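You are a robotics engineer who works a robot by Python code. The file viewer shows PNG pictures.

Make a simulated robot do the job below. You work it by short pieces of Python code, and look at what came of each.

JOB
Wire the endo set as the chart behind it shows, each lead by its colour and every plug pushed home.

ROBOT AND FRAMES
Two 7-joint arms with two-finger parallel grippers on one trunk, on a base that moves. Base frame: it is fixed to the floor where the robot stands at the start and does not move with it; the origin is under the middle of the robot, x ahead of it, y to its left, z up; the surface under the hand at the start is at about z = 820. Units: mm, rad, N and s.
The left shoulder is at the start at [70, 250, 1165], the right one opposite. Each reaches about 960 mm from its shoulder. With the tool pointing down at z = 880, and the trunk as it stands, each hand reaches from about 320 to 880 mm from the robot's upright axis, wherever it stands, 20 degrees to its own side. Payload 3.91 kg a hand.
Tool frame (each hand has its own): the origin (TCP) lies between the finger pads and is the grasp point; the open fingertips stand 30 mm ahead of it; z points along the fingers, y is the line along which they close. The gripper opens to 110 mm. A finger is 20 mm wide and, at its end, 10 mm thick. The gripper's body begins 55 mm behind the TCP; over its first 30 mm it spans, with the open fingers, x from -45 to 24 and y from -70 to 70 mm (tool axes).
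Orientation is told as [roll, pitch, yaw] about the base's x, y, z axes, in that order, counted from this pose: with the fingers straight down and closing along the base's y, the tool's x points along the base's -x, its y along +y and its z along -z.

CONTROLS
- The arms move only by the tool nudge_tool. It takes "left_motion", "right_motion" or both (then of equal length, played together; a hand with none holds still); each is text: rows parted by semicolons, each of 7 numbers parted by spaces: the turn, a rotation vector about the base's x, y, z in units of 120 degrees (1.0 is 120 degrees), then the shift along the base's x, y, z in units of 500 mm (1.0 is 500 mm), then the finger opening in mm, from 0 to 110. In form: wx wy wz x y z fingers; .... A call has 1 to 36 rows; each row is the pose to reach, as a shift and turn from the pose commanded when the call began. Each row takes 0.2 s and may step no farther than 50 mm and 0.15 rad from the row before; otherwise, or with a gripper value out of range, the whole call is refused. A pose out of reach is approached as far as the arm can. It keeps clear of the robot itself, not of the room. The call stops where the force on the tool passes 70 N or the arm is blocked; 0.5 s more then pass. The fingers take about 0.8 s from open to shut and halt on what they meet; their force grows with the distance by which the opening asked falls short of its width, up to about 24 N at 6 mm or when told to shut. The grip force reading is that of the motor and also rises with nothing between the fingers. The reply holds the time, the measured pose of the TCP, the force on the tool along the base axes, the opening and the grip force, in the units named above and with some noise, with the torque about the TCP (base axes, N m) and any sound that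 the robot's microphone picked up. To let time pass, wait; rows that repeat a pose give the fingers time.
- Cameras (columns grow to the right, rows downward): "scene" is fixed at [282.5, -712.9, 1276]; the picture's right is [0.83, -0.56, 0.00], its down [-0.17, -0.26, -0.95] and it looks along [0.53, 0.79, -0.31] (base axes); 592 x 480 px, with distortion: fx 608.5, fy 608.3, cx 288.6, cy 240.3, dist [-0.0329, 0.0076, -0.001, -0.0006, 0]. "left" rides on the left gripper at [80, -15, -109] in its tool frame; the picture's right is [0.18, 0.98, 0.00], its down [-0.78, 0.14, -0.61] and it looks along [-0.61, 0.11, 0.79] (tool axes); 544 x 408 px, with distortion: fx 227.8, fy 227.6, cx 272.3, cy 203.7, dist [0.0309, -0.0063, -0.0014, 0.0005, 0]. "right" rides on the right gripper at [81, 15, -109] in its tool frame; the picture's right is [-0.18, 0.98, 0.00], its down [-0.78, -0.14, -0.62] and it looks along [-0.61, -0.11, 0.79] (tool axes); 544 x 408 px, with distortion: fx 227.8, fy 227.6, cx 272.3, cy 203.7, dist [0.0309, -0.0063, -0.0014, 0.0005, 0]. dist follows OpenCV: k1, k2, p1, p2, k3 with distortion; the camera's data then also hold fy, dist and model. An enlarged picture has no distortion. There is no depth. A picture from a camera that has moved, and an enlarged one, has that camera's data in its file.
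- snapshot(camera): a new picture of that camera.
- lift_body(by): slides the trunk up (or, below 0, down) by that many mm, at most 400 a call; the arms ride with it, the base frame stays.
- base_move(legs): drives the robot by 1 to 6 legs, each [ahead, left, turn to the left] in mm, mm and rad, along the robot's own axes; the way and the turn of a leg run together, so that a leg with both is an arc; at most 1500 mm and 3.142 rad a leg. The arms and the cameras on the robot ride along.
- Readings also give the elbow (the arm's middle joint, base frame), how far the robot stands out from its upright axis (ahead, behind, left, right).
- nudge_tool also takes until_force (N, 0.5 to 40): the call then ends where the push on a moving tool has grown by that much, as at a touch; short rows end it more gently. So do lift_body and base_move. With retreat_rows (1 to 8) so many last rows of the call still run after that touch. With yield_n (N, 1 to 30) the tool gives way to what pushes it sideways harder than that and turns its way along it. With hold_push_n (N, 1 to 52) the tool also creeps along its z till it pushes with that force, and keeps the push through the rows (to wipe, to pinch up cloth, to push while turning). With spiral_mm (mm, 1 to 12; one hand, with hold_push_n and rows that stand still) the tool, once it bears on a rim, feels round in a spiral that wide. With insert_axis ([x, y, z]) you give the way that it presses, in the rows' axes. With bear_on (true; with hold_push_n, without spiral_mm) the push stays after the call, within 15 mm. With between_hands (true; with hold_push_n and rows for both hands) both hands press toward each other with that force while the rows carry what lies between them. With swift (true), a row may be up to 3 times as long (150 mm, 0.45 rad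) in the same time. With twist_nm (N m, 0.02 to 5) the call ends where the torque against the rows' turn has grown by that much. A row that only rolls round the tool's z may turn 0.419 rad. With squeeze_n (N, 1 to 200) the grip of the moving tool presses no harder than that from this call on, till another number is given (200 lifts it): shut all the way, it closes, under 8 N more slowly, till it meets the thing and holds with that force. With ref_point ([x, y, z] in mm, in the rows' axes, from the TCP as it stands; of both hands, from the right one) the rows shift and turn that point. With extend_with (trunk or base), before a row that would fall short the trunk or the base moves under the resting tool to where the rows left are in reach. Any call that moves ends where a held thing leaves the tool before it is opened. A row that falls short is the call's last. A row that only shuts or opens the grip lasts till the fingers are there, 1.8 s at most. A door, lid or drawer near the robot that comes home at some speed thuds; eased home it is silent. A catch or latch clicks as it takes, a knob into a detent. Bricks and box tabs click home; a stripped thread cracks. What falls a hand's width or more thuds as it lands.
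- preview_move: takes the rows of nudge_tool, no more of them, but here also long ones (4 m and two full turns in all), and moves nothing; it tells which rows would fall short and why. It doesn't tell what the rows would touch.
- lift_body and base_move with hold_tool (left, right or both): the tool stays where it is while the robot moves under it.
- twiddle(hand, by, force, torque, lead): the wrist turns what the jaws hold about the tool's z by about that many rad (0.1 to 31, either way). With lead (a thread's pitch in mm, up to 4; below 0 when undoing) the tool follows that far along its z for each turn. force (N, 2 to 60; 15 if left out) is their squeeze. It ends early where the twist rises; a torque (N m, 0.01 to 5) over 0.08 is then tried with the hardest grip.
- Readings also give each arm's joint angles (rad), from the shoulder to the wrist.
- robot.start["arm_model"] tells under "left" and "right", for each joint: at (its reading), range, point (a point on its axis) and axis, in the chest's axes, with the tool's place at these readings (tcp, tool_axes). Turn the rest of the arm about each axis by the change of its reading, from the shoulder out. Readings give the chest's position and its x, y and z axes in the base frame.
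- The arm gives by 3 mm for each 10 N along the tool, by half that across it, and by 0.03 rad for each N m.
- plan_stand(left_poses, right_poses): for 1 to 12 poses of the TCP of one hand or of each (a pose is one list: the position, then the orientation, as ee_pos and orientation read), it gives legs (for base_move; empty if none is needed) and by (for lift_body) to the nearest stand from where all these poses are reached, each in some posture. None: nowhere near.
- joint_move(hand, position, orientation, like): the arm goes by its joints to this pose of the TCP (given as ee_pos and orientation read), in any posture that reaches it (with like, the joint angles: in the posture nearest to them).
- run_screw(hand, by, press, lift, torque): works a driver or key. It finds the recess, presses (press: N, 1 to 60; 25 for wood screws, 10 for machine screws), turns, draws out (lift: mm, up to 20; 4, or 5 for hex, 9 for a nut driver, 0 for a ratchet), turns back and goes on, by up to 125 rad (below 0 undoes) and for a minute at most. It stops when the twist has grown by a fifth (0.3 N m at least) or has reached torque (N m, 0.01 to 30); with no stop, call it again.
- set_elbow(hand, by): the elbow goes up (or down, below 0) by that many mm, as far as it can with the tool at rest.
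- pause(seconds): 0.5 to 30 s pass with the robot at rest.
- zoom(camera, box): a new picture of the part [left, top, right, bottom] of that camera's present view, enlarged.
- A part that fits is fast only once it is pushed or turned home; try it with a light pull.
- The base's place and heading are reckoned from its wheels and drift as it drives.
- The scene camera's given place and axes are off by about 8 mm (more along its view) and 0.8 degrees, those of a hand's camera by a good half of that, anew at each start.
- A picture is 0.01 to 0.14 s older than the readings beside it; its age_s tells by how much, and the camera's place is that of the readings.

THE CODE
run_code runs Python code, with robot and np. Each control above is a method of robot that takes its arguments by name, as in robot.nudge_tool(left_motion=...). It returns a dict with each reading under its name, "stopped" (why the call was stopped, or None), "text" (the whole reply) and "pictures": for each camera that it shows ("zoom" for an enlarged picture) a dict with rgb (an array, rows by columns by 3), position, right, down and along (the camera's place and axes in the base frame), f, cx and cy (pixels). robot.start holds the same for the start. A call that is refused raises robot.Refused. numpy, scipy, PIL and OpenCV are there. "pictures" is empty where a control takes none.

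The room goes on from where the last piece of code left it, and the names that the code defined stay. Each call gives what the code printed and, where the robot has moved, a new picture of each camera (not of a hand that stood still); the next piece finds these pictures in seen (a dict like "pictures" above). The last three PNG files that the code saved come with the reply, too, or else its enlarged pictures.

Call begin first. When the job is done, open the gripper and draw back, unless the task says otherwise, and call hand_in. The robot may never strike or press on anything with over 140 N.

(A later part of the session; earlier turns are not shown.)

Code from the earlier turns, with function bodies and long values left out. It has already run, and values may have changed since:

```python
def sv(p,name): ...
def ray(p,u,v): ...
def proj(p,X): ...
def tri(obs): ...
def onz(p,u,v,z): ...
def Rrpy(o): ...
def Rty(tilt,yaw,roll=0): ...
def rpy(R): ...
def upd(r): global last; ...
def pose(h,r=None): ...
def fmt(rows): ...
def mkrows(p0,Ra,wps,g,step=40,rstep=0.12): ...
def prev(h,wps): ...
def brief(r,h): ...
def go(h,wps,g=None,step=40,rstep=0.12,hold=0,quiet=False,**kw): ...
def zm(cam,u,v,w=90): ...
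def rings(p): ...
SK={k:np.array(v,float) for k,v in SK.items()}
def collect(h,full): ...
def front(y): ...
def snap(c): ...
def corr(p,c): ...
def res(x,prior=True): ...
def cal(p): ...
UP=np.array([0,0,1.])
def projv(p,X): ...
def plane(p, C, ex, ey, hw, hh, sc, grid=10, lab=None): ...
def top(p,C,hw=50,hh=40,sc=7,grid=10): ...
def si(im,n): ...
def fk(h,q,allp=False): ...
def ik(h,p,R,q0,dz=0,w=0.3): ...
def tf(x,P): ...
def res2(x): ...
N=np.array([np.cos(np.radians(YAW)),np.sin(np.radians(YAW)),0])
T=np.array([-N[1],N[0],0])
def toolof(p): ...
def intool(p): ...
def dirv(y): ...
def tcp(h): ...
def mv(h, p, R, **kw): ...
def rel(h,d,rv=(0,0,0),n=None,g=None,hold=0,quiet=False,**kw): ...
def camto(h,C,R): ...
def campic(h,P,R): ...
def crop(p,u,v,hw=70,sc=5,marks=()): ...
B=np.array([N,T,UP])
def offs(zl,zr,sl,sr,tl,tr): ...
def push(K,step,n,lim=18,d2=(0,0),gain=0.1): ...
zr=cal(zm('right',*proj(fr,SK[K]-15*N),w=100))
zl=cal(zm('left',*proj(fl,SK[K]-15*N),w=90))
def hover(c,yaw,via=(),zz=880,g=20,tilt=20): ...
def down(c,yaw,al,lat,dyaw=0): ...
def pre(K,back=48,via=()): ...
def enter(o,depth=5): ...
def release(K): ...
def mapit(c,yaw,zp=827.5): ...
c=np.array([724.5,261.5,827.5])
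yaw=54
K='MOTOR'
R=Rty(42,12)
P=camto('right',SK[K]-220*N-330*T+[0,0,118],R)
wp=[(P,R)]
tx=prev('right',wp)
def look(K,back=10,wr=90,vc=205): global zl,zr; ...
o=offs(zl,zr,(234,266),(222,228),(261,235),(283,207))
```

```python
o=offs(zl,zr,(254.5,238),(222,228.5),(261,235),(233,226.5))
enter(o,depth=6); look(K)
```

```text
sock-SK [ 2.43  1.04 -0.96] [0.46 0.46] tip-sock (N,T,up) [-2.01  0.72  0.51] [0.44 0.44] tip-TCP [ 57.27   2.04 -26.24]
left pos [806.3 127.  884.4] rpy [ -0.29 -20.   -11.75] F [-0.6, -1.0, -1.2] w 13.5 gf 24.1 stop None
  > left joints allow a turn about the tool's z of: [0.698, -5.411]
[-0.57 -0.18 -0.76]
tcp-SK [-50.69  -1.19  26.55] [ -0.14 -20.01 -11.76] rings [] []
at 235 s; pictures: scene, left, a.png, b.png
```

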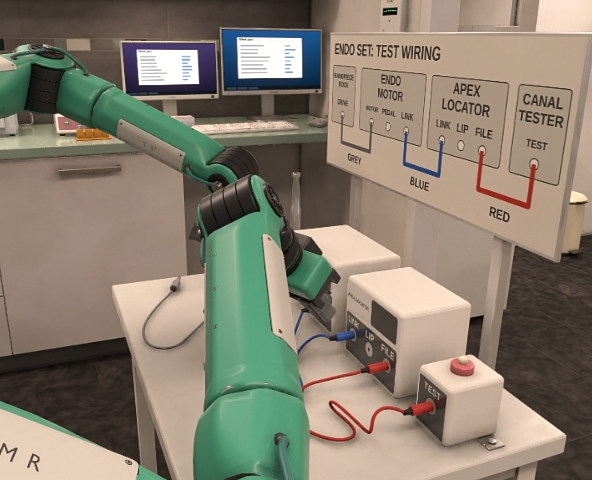

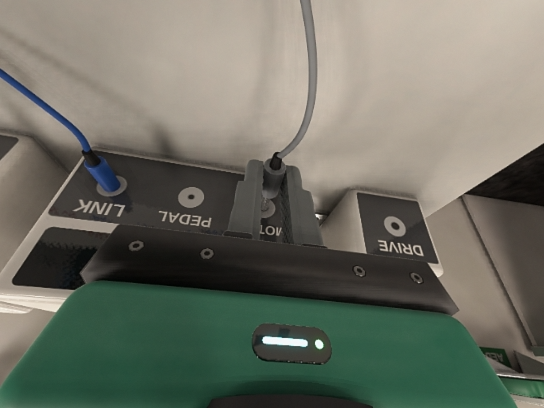

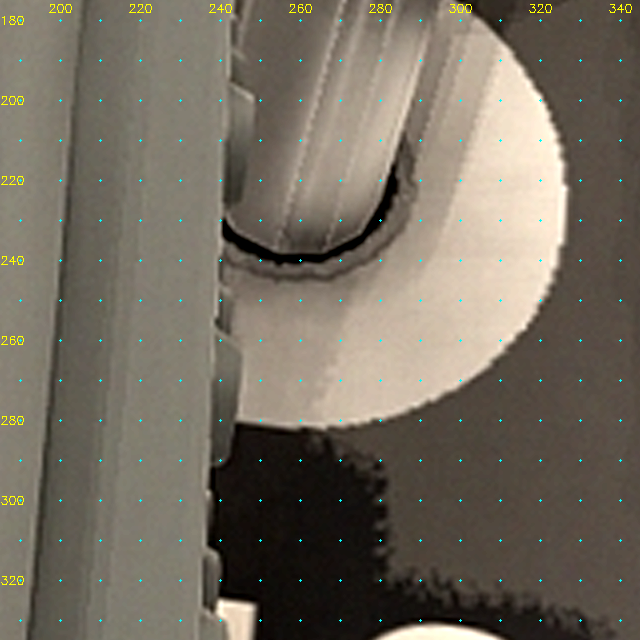

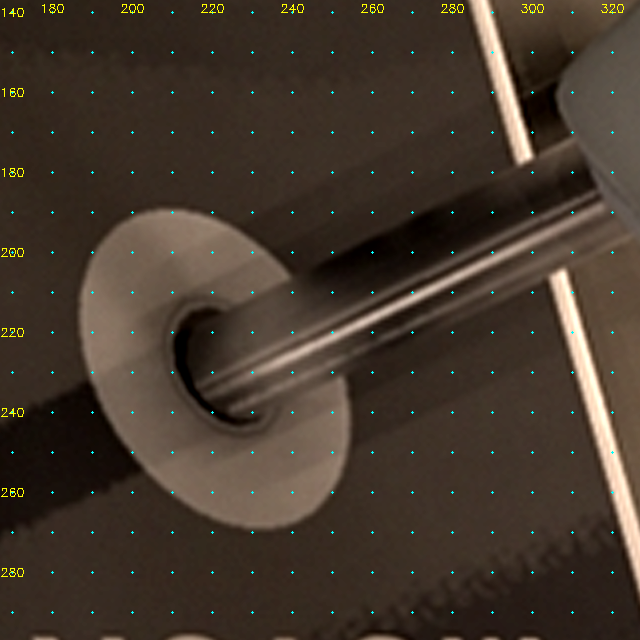

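```python
push(K,3,6,lim=14.5)
push(K,2,8,lim=14.5)
look(K,vc=190)
```

```text
[-48.71  -1.1   25.11] [-46.39  -3.44  26.3 ] F [ 0.3   0.33 -0.11] w 13.5 []
[-45.5   -1.81  25.69] [-43.72  -2.57  25.8 ] F [-1.25  0.01  0.4 ] w 13.5 []
[-42.35  -1.72  25.94] [-42.04  -3.24  25.  ] F [-3.89  1.24  0.61] w 13.5 []
[-39.99  -1.5   25.71] [-38.44  -2.38  24.7 ] F [-2.86  0.75 -0.75] w 13.5 []
[-37.38  -1.1   27.24] [-37.17  -3.54  26.2 ] F [-4.8   0.53  0.71] w 13.5 []
[-35.07  -0.86  25.79] [-34.31  -2.12  25.5 ] F [-9.39  0.11  1.32] w 13.5 []
[-34.65  -1.71  24.99] [-33.28  -2.62  26.3 ] F [-12.23   0.79   2.08] w 13.5 []
[-31.95  -0.66  25.83] [-29.29  -3.11  24.7 ] F [-9.16  0.15 -0.02] w 13.5 []
[-28.08  -1.13  25.63] [-29.54  -1.94  25.2 ] F [-8.84 -0.26  1.37] w 13.5 []
[-27.33  -2.1   25.37] [-27.67  -3.08  26.9 ] F [-8.99 -0.18  0.22] w 13.5 []
[-25.23  -0.81  25.96] [-25.16  -2.35  25.7 ] F [-8.98 -0.98  0.61] w 13.5 ['heard: snap']
[-25.42  -2.4   25.57] [-23.41  -2.9   26.3 ] F [-10.87  -0.88  -0.02] w 13.5 []
[-24.38  -1.42  26.04] [-23.39  -3.    26.4 ] F [-16.36   0.56   1.71] w 13.5 []
tcp-SK [-24.38  -1.42  26.04] [ -0.1  -19.39 -11.81] rings [] []
at 250 s; pictures: scene, left, a.png, b.png
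```

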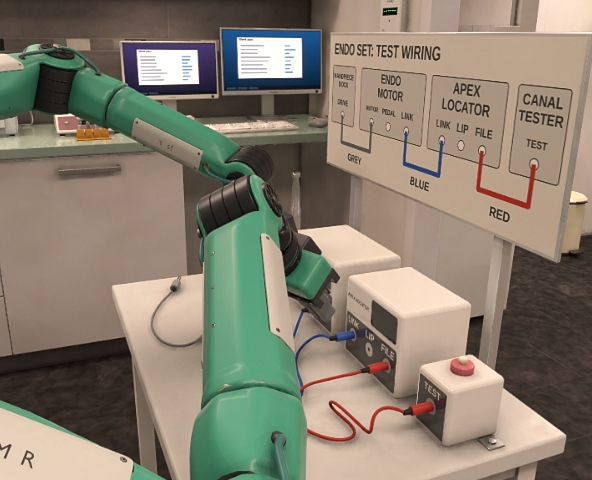

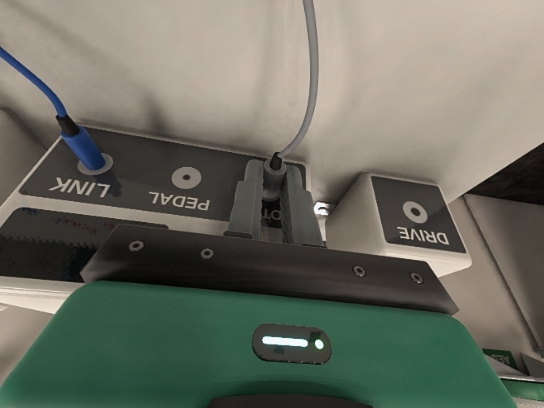

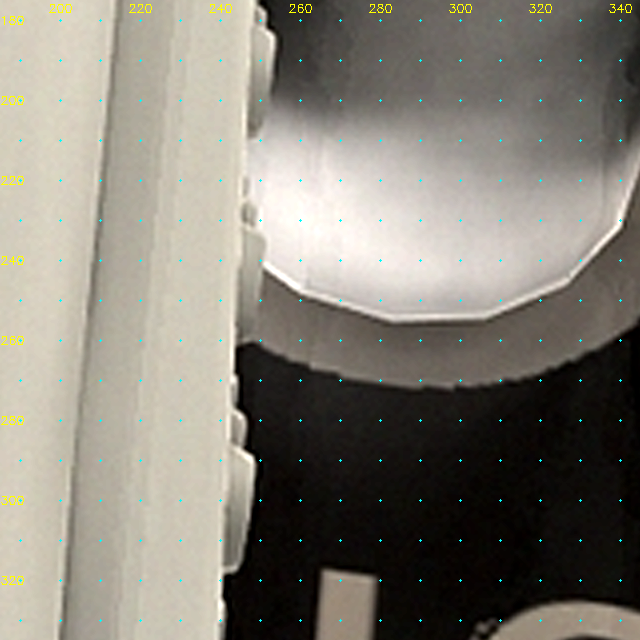

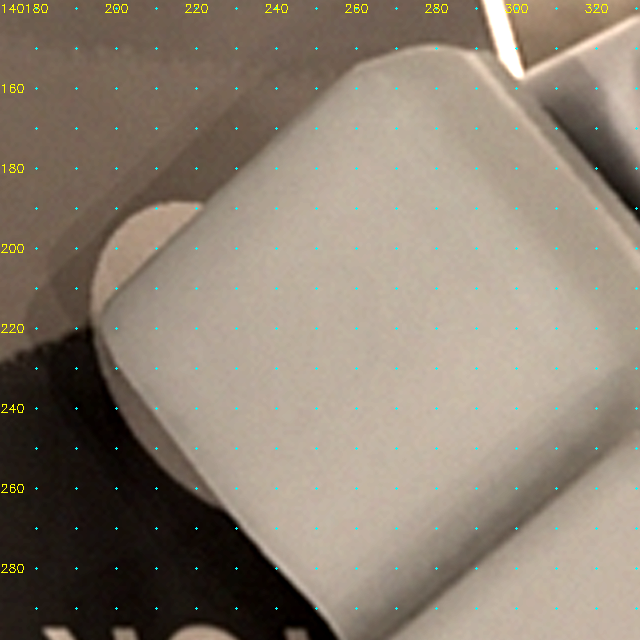

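```python
def release(K,g=29):
    r=rel('left',-4.0*N,n=2,hold=2,quiet=True);print(B@np.array(r['left_mean force']))
    r=rel('left',[0,0,0],n=1,g=g,hold=3,quiet=True)
    r=rel('left',-22*N+35*UP,n=4,hold=2)
    fr=cal(snap('right'));zr=cal(zm('right',*proj(fr,SK[K]-10*N),w=90))
    fl=cal(snap('left'));zl=cal(zm('left',*proj(fl,SK[K]-10*N),w=90))
    si(np.hstack([plane(zr,SK[K]+2*N,-T,UP,20,20,10,2),plane(zl,SK[K]+2*N,-T,UP,20,20,10,2)]),'a.png')
release(K)
c=np.array([692.5,284.5,827.5]);yaw=54.6
hover(c,yaw,g=25,zz=888,via=[([750,180,950],Rty(20,10))])
fr=cal(snap('right'));zh=cal(zm('right',*proj(fr,SK['DRIVE']+[0,0,90]),w=180))
si(plane(zh,SK['DRIVE']+[0,0,90],N,UP,100,130,2.5,10),'c.png')
```

```text
[-8.96  0.64  1.58]
left pos [811.8 125.2 919.3] rpy [ -0.06 -20.17 -11.86] F [-0.3, 0.0, 0.4] w 28.7 gf 0.0 stop None
  > left joints allow a turn about the tool's z of: [0.698, -5.411]
left pos [688.4 277.7 887.6] rpy [  0.11 -20.17  54.77] F [0.3, 0.6, 0.7] w 24.8 gf 0.0 stop None
  > left joints allow a turn about the tool's z of: [1.92, -4.189]
tcp [688.41 278.11 889.52] [  0.17 -20.22  54.72] along -7.6 right 0.4
at 257 s; pictures: scene, left, a.png, b.png, c.png
```

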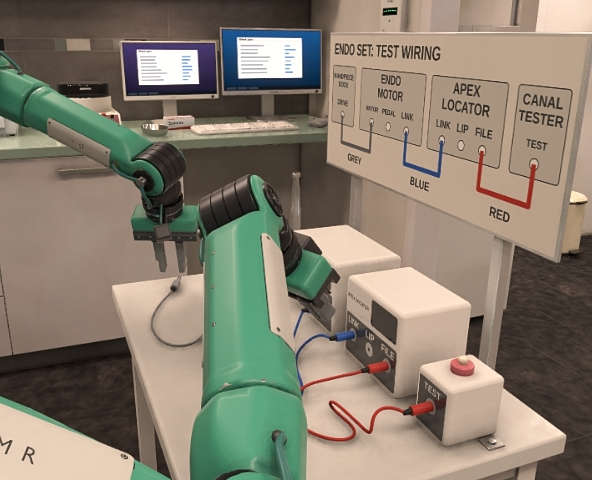

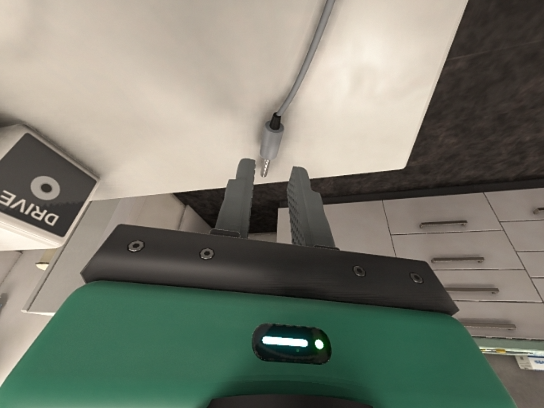

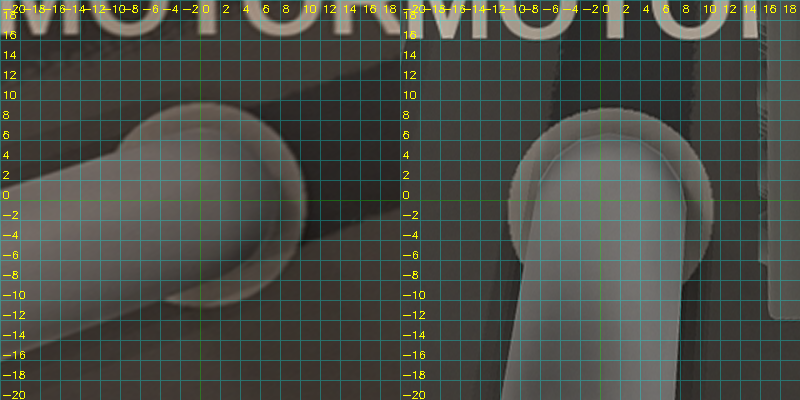

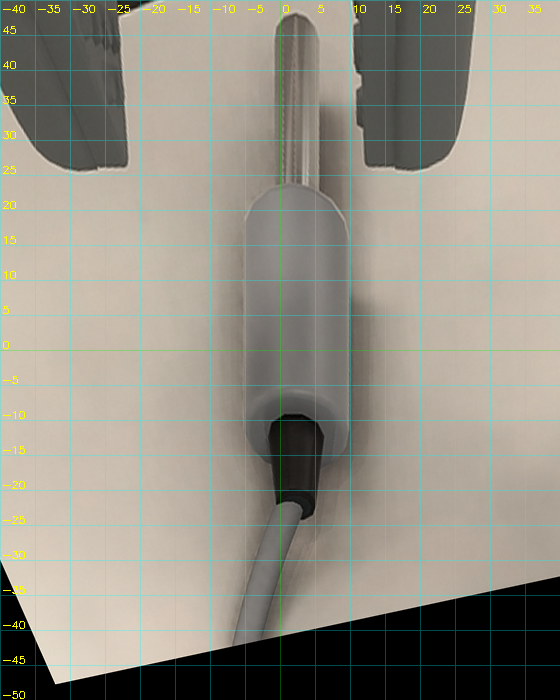

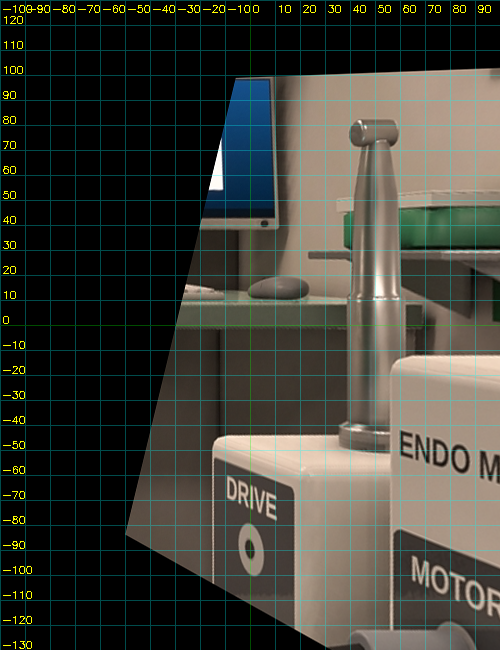

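```python
down(c,yaw,-8.0,2.2)
```

```text
left pos [687.5 276.1 852.2] rpy [  0.06 -20.05  54.77] F [-1.1, 0.2, 1.7] w 24.5 gf 0.0 stop stopped in row 9 (left hand): the force on the tool changed by as much as was asked; the commanded pose now lies on the row's line, as far along as the tool got
  > left joints allow a turn about the tool's z of: [1.92, -4.189]
  > stopped in row 9 (left hand): the force on the tool changed by as much as was asked; the commanded pose now lies on the row's line, as far along as the tool got
tcp [688.03 277.29 853.11] [  0.16 -20.11  54.72] along -8.5 right 0.5
at 265 s; pictures: scene, left, b.png
```

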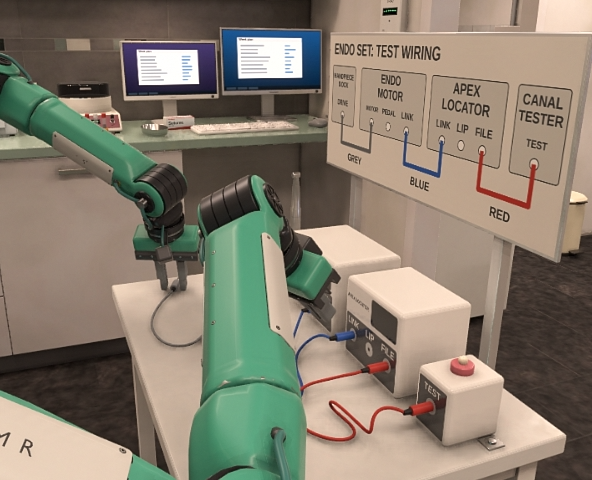

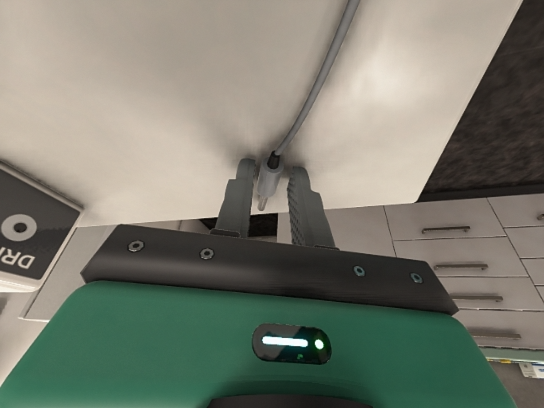

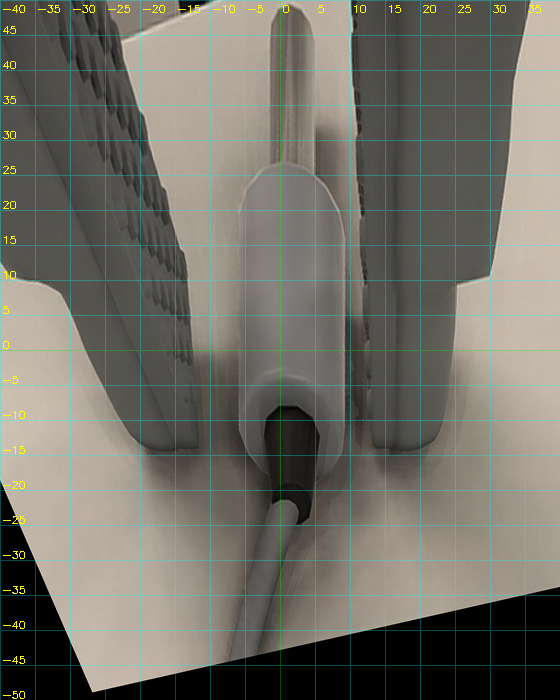

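```python
r=rel('left',1.0*dirv(yaw-90),n=1,hold=1,quiet=True)
r=rel('left',[0,0,0],n=1,g=0,hold=4)
r=rel('left',[0,0,42],n=4,hold=1)
K='DRIVE'
R=Rty(42,12);P=camto('right',SK[K]-220*N-360*T+[0,0,118],R)
wp=[(P,R)]
tx=prev('right',wp);print(P,tx)
if 'every row' in tx: r=go('right',wp,hold=1)
pre(K,back=68,via=[([740,265,897],Rty(20,20))]); look(K)
fr=cal(snap('right'));zh=cal(zm('right',*proj(fr,SK['DRIVE']+[-30,0,90]),w=200))
si(plane(zh,SK['DRIVE']+[0,0,90],N,UP,130,130,2.5,10),'c.png')
```

```text
left pos [690.2 276.  852.1] rpy [  0.11 -19.94  54.77] F [0.3, -0.6, 0.4] w 13.6 gf 24.4 stop None
  > left joints allow a turn about the tool's z of: [1.92, -4.189]
left pos [687.9 276.6 893.8] rpy [  0.11 -19.94  54.77] F [-0.1, 0.2, -0.4] w 13.6 gf 23.8 stop None
  > left joints allow a turn about the tool's z of: [1.92, -4.189]
[727.66 -52.28 951.34] every row is in reach
right pos [730.6 -51.8 950.6] rpy [  0.29 -41.88  11.63] F [0.0, 0.5, 0.9] w 4.8 gf 0.0 stop None
  > right joints allow a turn about the tool's z of: [5.411, -1.745]
left pos [812.3 251.  887.1] rpy [ -0.17 -20.11 -11.97] F [-0.1, 0.1, -0.3] w 13.6 gf 24.0 stop None
  > left joints allow a turn about the tool's z of: [0.349, -5.585]
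tcp-SK [-69.8    0.74  26.97] [ -0.08 -20.1  -11.95] rings [array([216.88, 227.5 ,  56.01,  85.57])] []
at 274 s; pictures: scene, right, left, a.png, b.png, c.png
```

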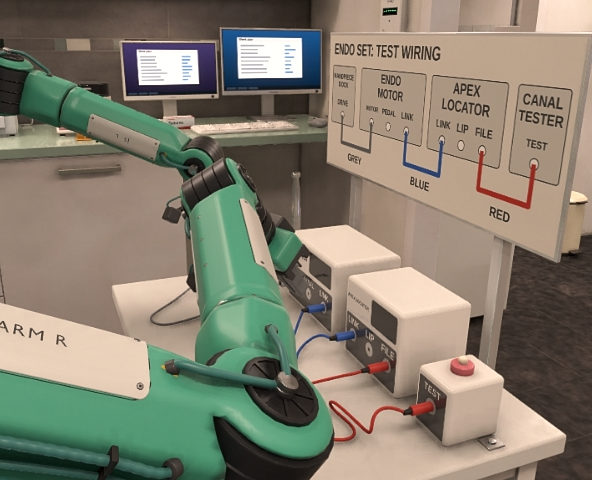

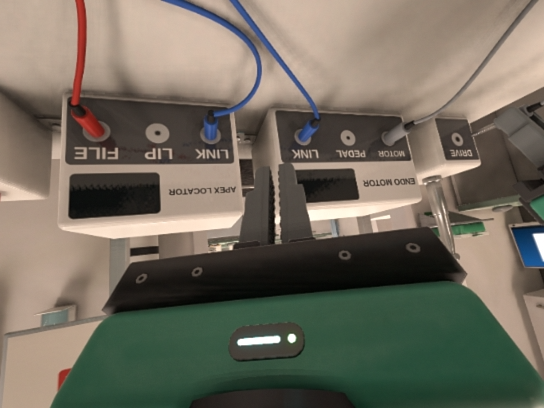

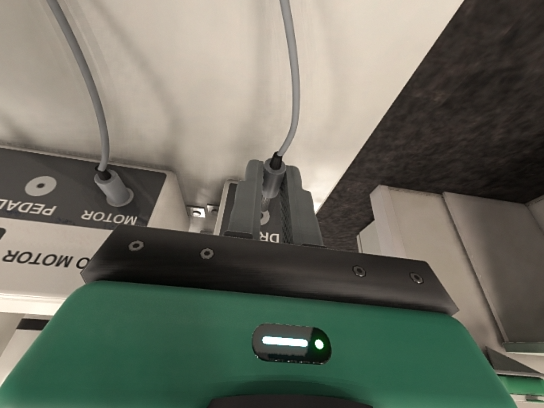

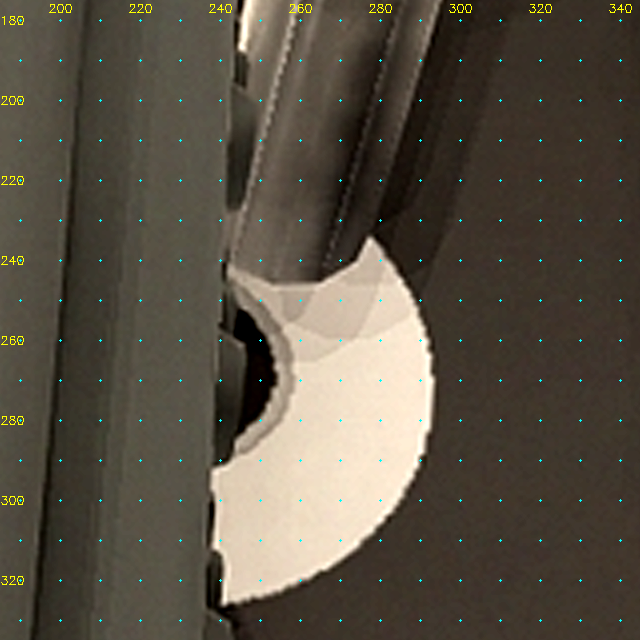

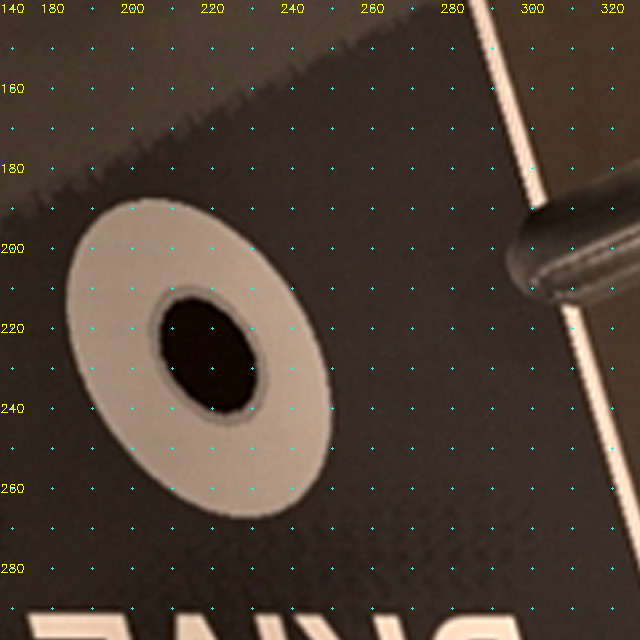

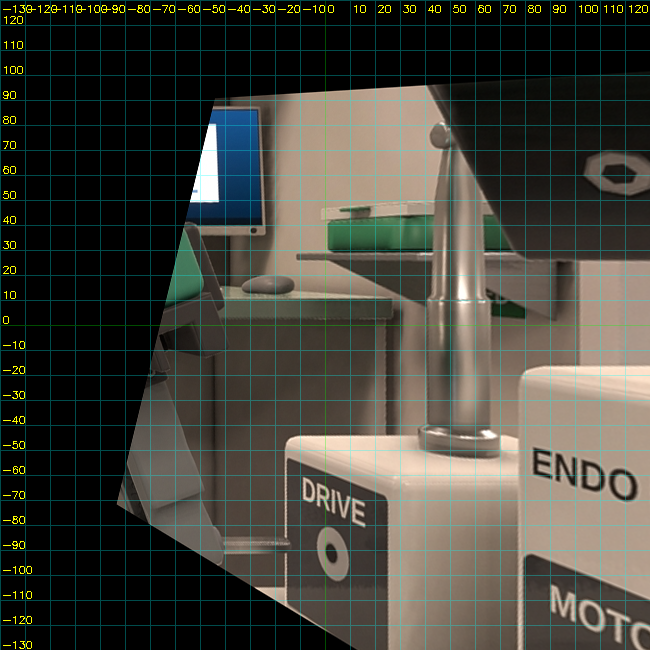

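```python
o=offs(zl,zr,(231.5,267),(219,226.5),(261,235),(299,204))
r=rel('left',(-o[0]-2.5)*N-o[1]*T-o[2]*UP,n=4,hold=3)
look(K)
```

```text
sock-SK [ 1.91 -0.12 -1.42] [0.48 0.48] tip-sock (N,T,up) [-15.23   2.7    2.36] [0.26 0.26] tip-TCP [ 56.48   1.83 -26.03]
left pos [823.3 244.1 884.2] rpy [ -0.17 -20.11 -11.97] F [0.3, -0.3, 0.0] w 13.6 gf 23.7 stop None
  > left joints allow a turn about the tool's z of: [0.349, -5.585]
tcp-SK [-57.28  -1.47  24.68] [ -0.08 -20.11 -11.97] rings [] []
at 275 s; pictures: scene, left, a.png, b.png
```

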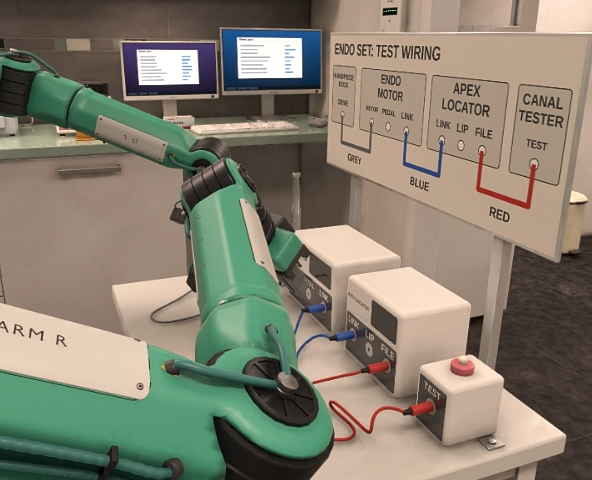

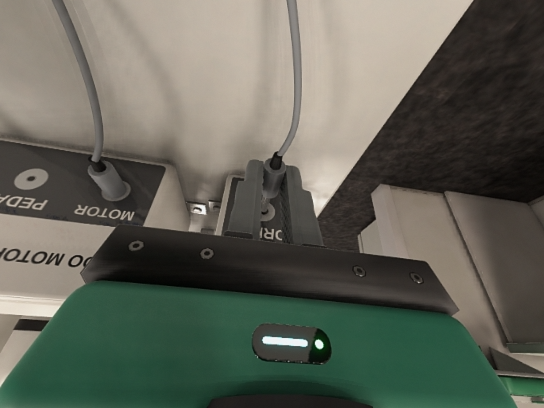

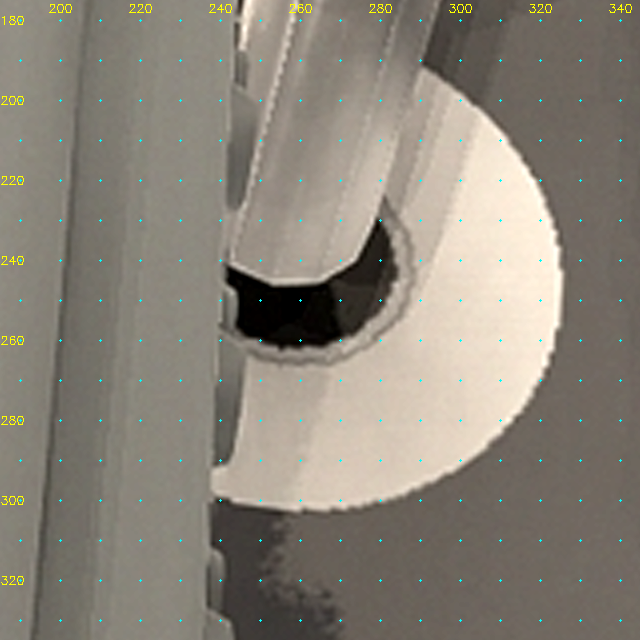

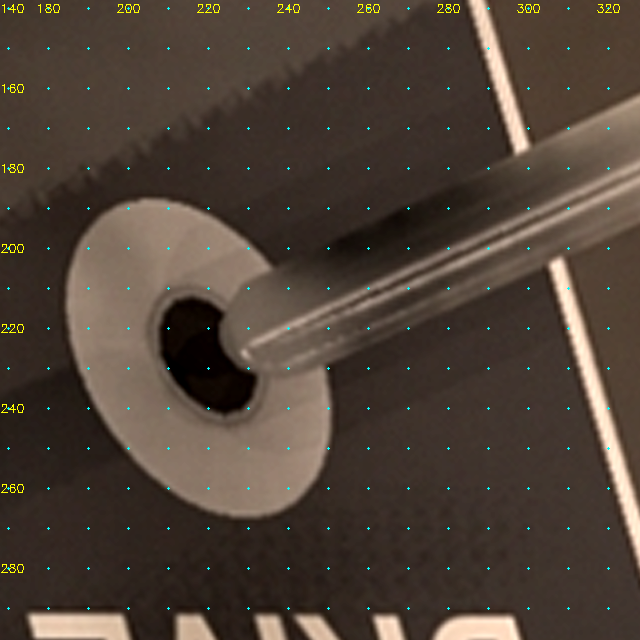

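```python
o=offs(zl,zr,(261,242),(219.5,226.7),(261,235),(228,222.5))
enter(o,depth=6); look(K)
```

```text
sock-SK [ 2.55  0.73 -1.85] [0.51 0.51] tip-sock (N,T,up) [-2.15 -0.3   0.05] [0.48 0.48] tip-TCP [ 57.67   1.9  -26.48]
left pos [831.5 244.6 884.1] rpy [ -0.17 -20.23 -11.86] F [0.4, 1.3, 0.8] w 13.6 gf 24.4 stop None
  > left joints allow a turn about the tool's z of: [0.349, -5.585]
[-0.04  1.07  1.38]
tcp-SK [-48.38  -1.71  24.74] [  0.02 -20.28 -11.92] rings [] []
at 278 s; pictures: scene, left, a.png, b.png
```

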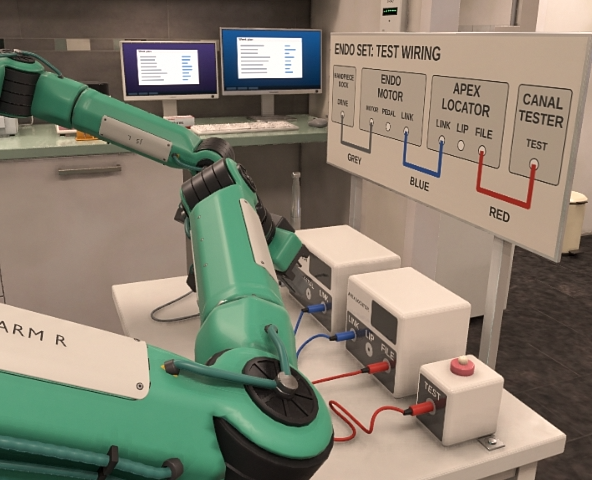

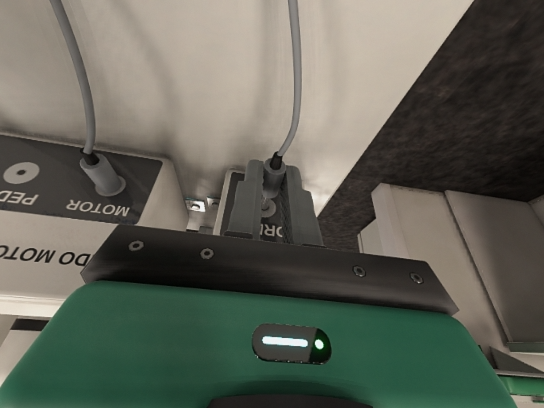

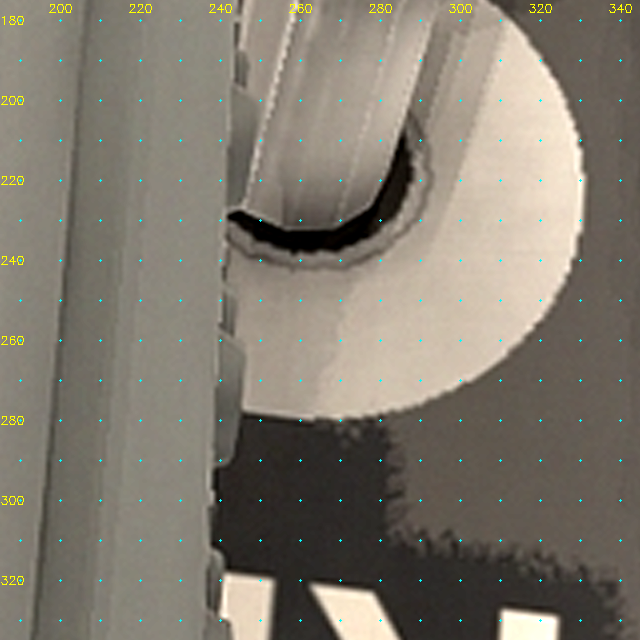

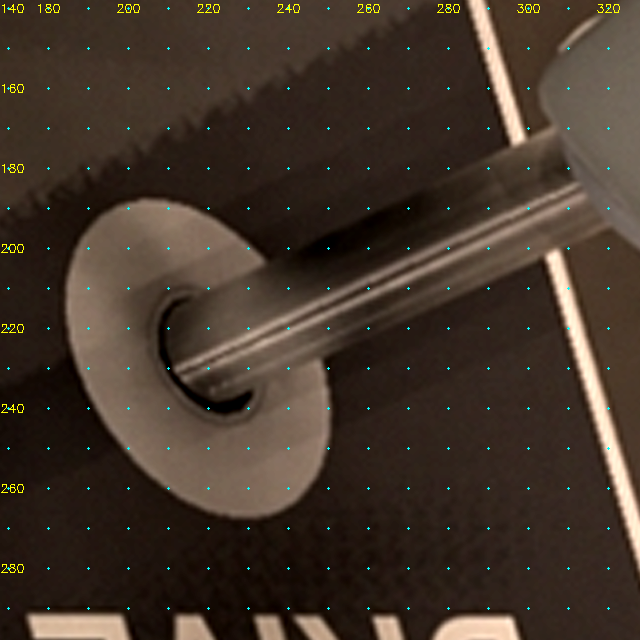

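```python
push(K,3,5,lim=14.5)
push(K,2,9,lim=14.5)
look(K,vc=190)
```

```text
[-45.21  -0.82  24.89] [-45.15  -3.07  25.54] F [-0.13  0.    0.04] w 13.6 []
[-43.74  -1.37  25.99] [-42.48  -1.69  25.24] F [-2.37  0.93  1.32] w 13.6 []
[-39.82  -2.17  25.19] [-39.38  -1.86  25.24] F [-2.55  0.01 -0.57] w 13.6 []
[-37.38  -1.41  24.71] [-36.01  -0.84  25.94] F [-3.2   1.01 -0.75] w 13.6 []
[-36.33  -1.18  25.51] [-36.23  -2.73  24.54] F [-6.11  1.98  1.51] w 13.6 []
[-34.8   -2.22  25.06] [-33.96  -2.35  24.64] F [-9.91  0.92  1.6 ] w 13.6 []
[-35.24  -0.59  25.9 ] [-32.65  -1.77  25.44] F [-11.9   -0.81   2.15] w 13.6 []
[-30.94  -0.69  25.93] [-28.93  -2.93  24.64] F [-7.8  -0.11  0.12] w 13.6 []
[-28.76  -1.4   25.65] [-28.24  -1.36  26.04] F [-8.97  0.27  0.21] w 13.6 []
[-25.7   -1.55  26.65] [-25.32  -1.66  25.44] F [-8.85  0.48 -0.21] w 13.6 []
[-25.12  -0.52  25.94] [-24.42  -1.06  25.84] F [-8.74  0.53  1.34] w 13.6 ['heard: snap']
[-23.94  -1.44  26.29] [-23.17  -2.13  25.94] F [-13.19   0.23  -0.01] w 13.6 []
[-23.9   -1.38  26.37] [-23.08  -2.11  25.94] F [-17.85   0.22   2.06] w 13.6 []
tcp-SK [-23.9   -1.38  26.37] [ -0.13 -19.4  -11.86] rings [] []
at 294 s; pictures: scene, left, a.png, b.png
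```

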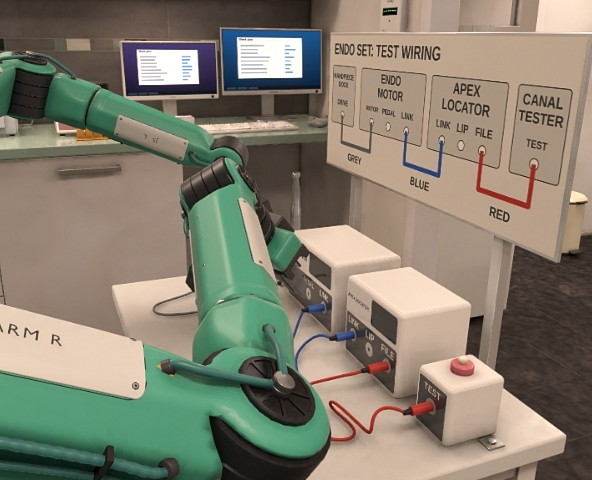

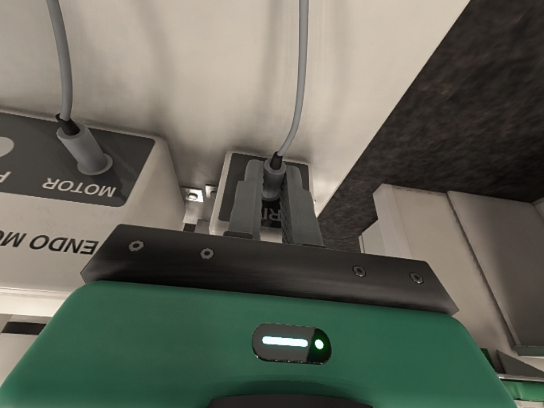

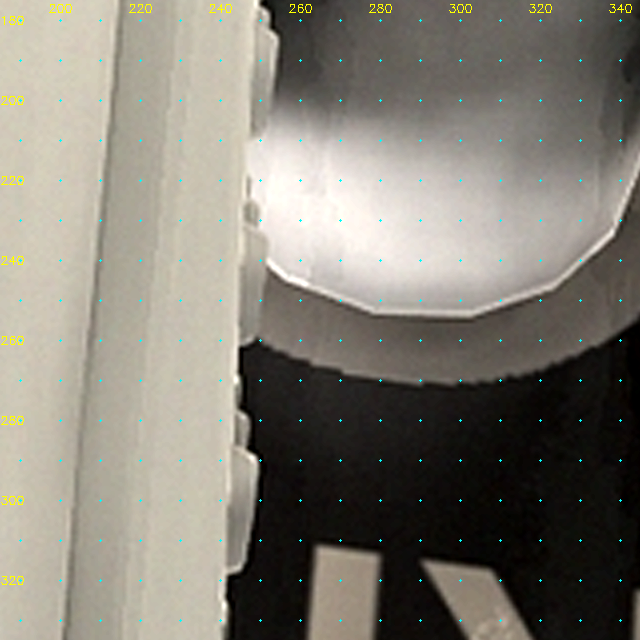

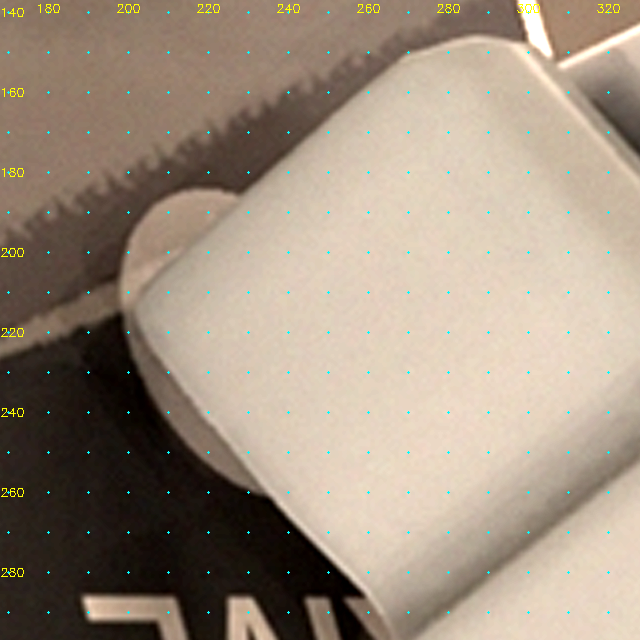

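```python
release(K)
wp=[([770,255,990],Rty(20,-5)),([640,220,1060],Rty(10,0))]
tx=prev('left',wp);print(tx)
if 'every row' in tx: r=go('left',wp,hold=1)
r=rel('left',[0,0,0],n=1,g=110,hold=2,quiet=True)
wp=[([690,-80,1010],Rty(35,5)),([590,-170,1060],Rty(12,-11))]
tx=prev('right',wp);print(tx)
if 'every row' in tx: r=go('right',wp,hold=1)
r=rel('right',[0,0,0],n=1,g=110,hold=3)
```

```text
[-10.31  -0.06  -0.18]
left pos [836.7 243.1 919.3] rpy [ -0.06 -20.   -11.86] F [-1.0, 0.6, 1.3] w 28.5 gf 0.1 stop None
  > left joints allow a turn about the tool's z of: [0.349, -5.585]
every row is in reach
left pos [ 638.8  222.8 1062.7] rpy [ 0.11 -9.91 -0.23] F [-0.1, 0.0, 0.1] w 28.5 gf 0.0 stop None
  > left joints allow a turn about the tool's z of: [0.698, -5.061]
every row is in reach
right pos [ 588.8 -169.4 1060.3] rpy [  0.17 -12.09 -10.26] F [-0.4, -0.1, -0.1] w 4.8 gf 0.0 stop None
  > right joints allow a turn about the tool's z of: [4.712, -1.396]
right pos [ 590.  -170.2 1060.4] rpy [  0.11 -11.92 -10.83] F [-0.3, 0.4, -0.1] w 109.9 gf 0.0 stop None
  > right joints allow a turn about the tool's z of: [4.712, -1.396]
at 305 s; pictures: scene, right, left, a.png
```

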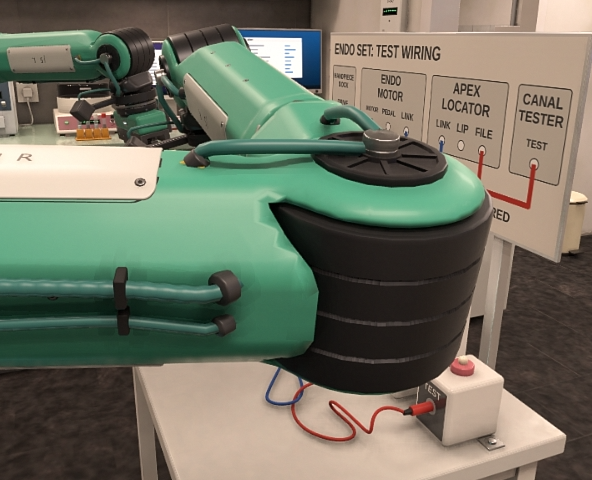

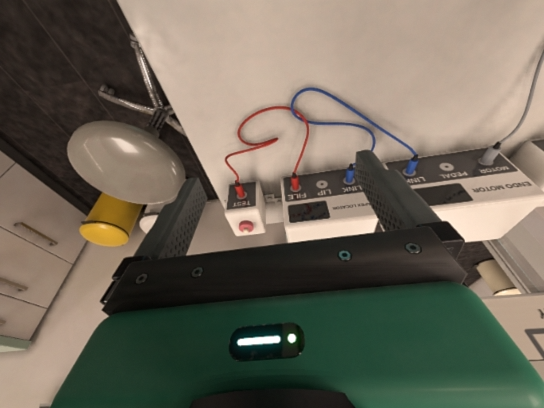

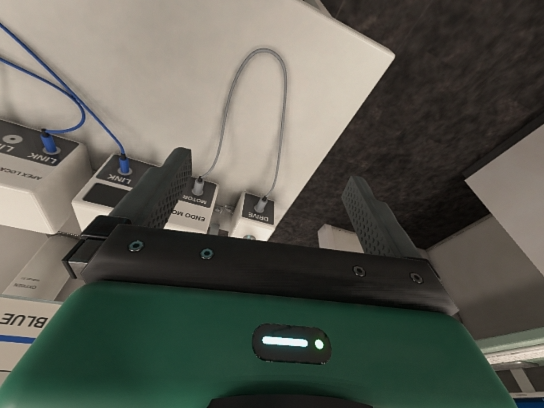

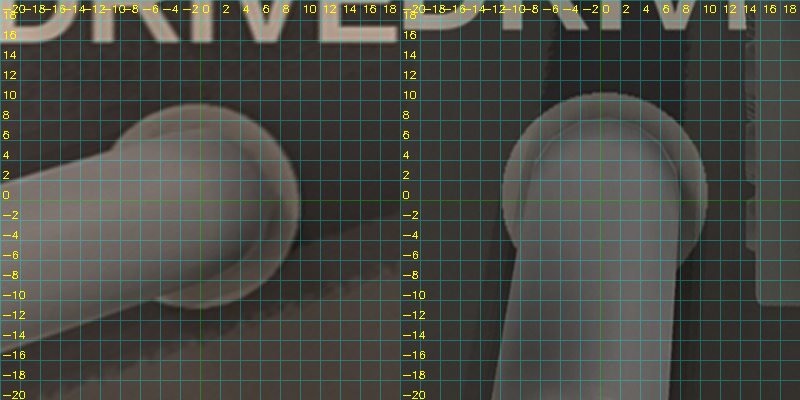

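```python
r=rel('right',[0,25,0],n=2,hold=1,quiet=True)
r=upd(robot.pause(seconds=5)); brief(r,'left')
ims=[]
for k,h in [('DRIVE','left'),('MOTOR','left'),('LINKM','left'),('LINKA','left'),('FILE','right'),('TEST','right')]:
    f=cal(snap(h));z=cal(zm(h,*proj(f,SK[k]),w=90))
    ims.append(plane(z,SK[k]+2*N+[0,0,3],-T,UP,25,25,6,0))
si(np.vstack([np.hstack(ims[:3]),np.hstack(ims[3:])]),'a.png')
si(np.rot90(zm('right',310,160,w=260)['rgb'],2),'b.png')
si(np.rot90(zm('left',170,150,w=320)['rgb'],2),'c.png')
```

```text
left pos [ 638.9  224.1 1062.2] rpy [ 0.06 -9.91 -0.11] F [-0.7, -0.8, -0.4] w 109.3 gf 0.1 stop None
at 311 s; pictures: scene, right, a.png, b.png, c.png
```

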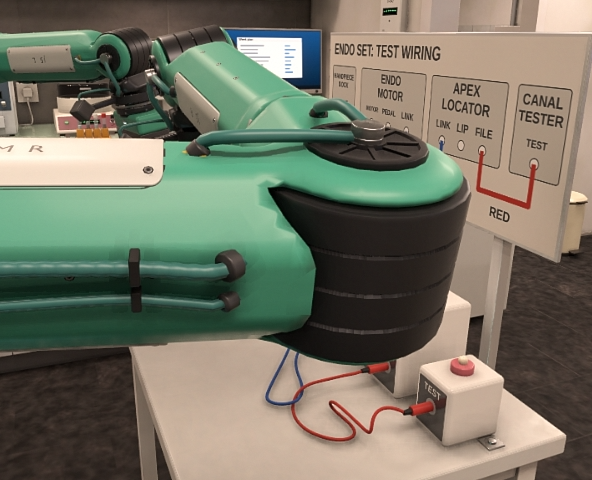

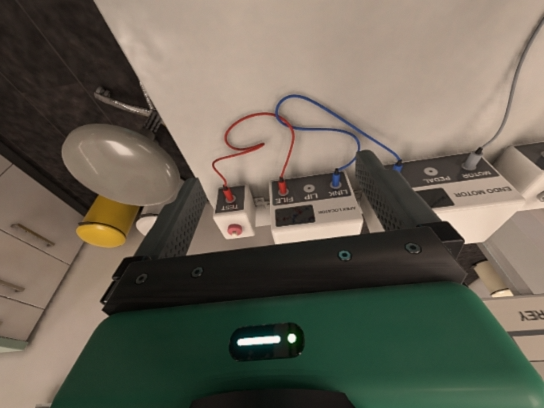

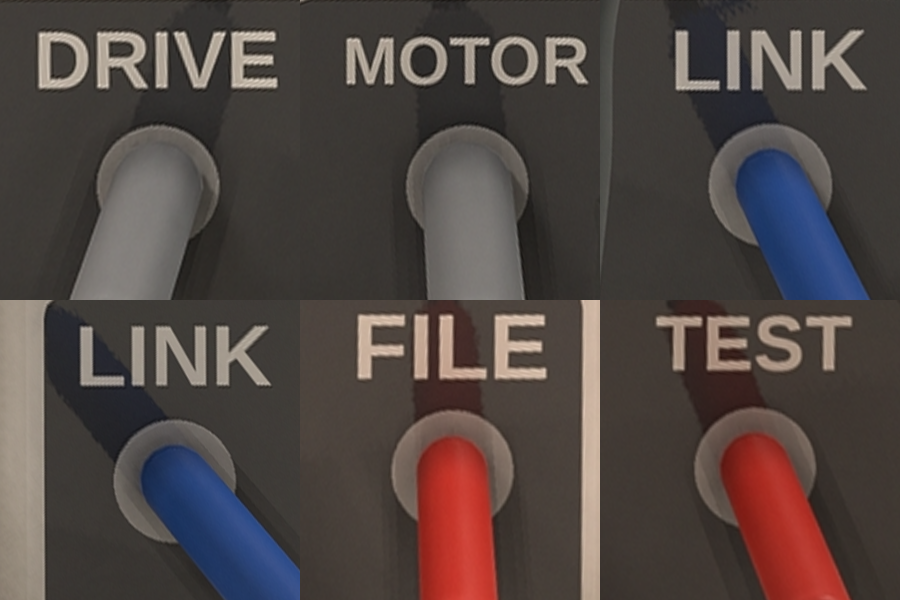

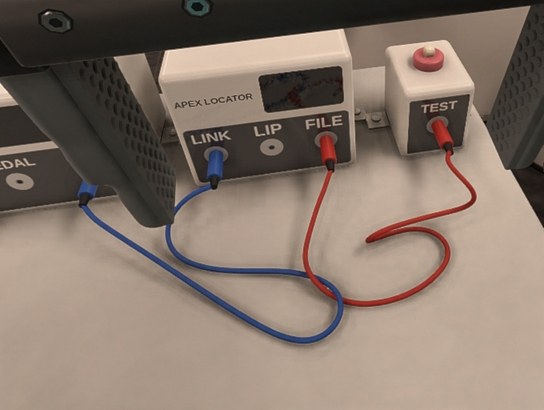

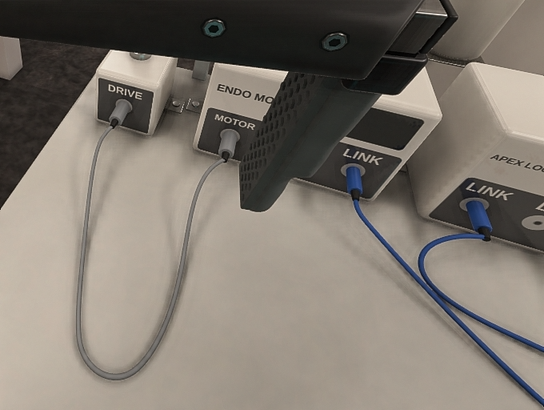

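Request:
hand_in()

```text
Handed in.
```

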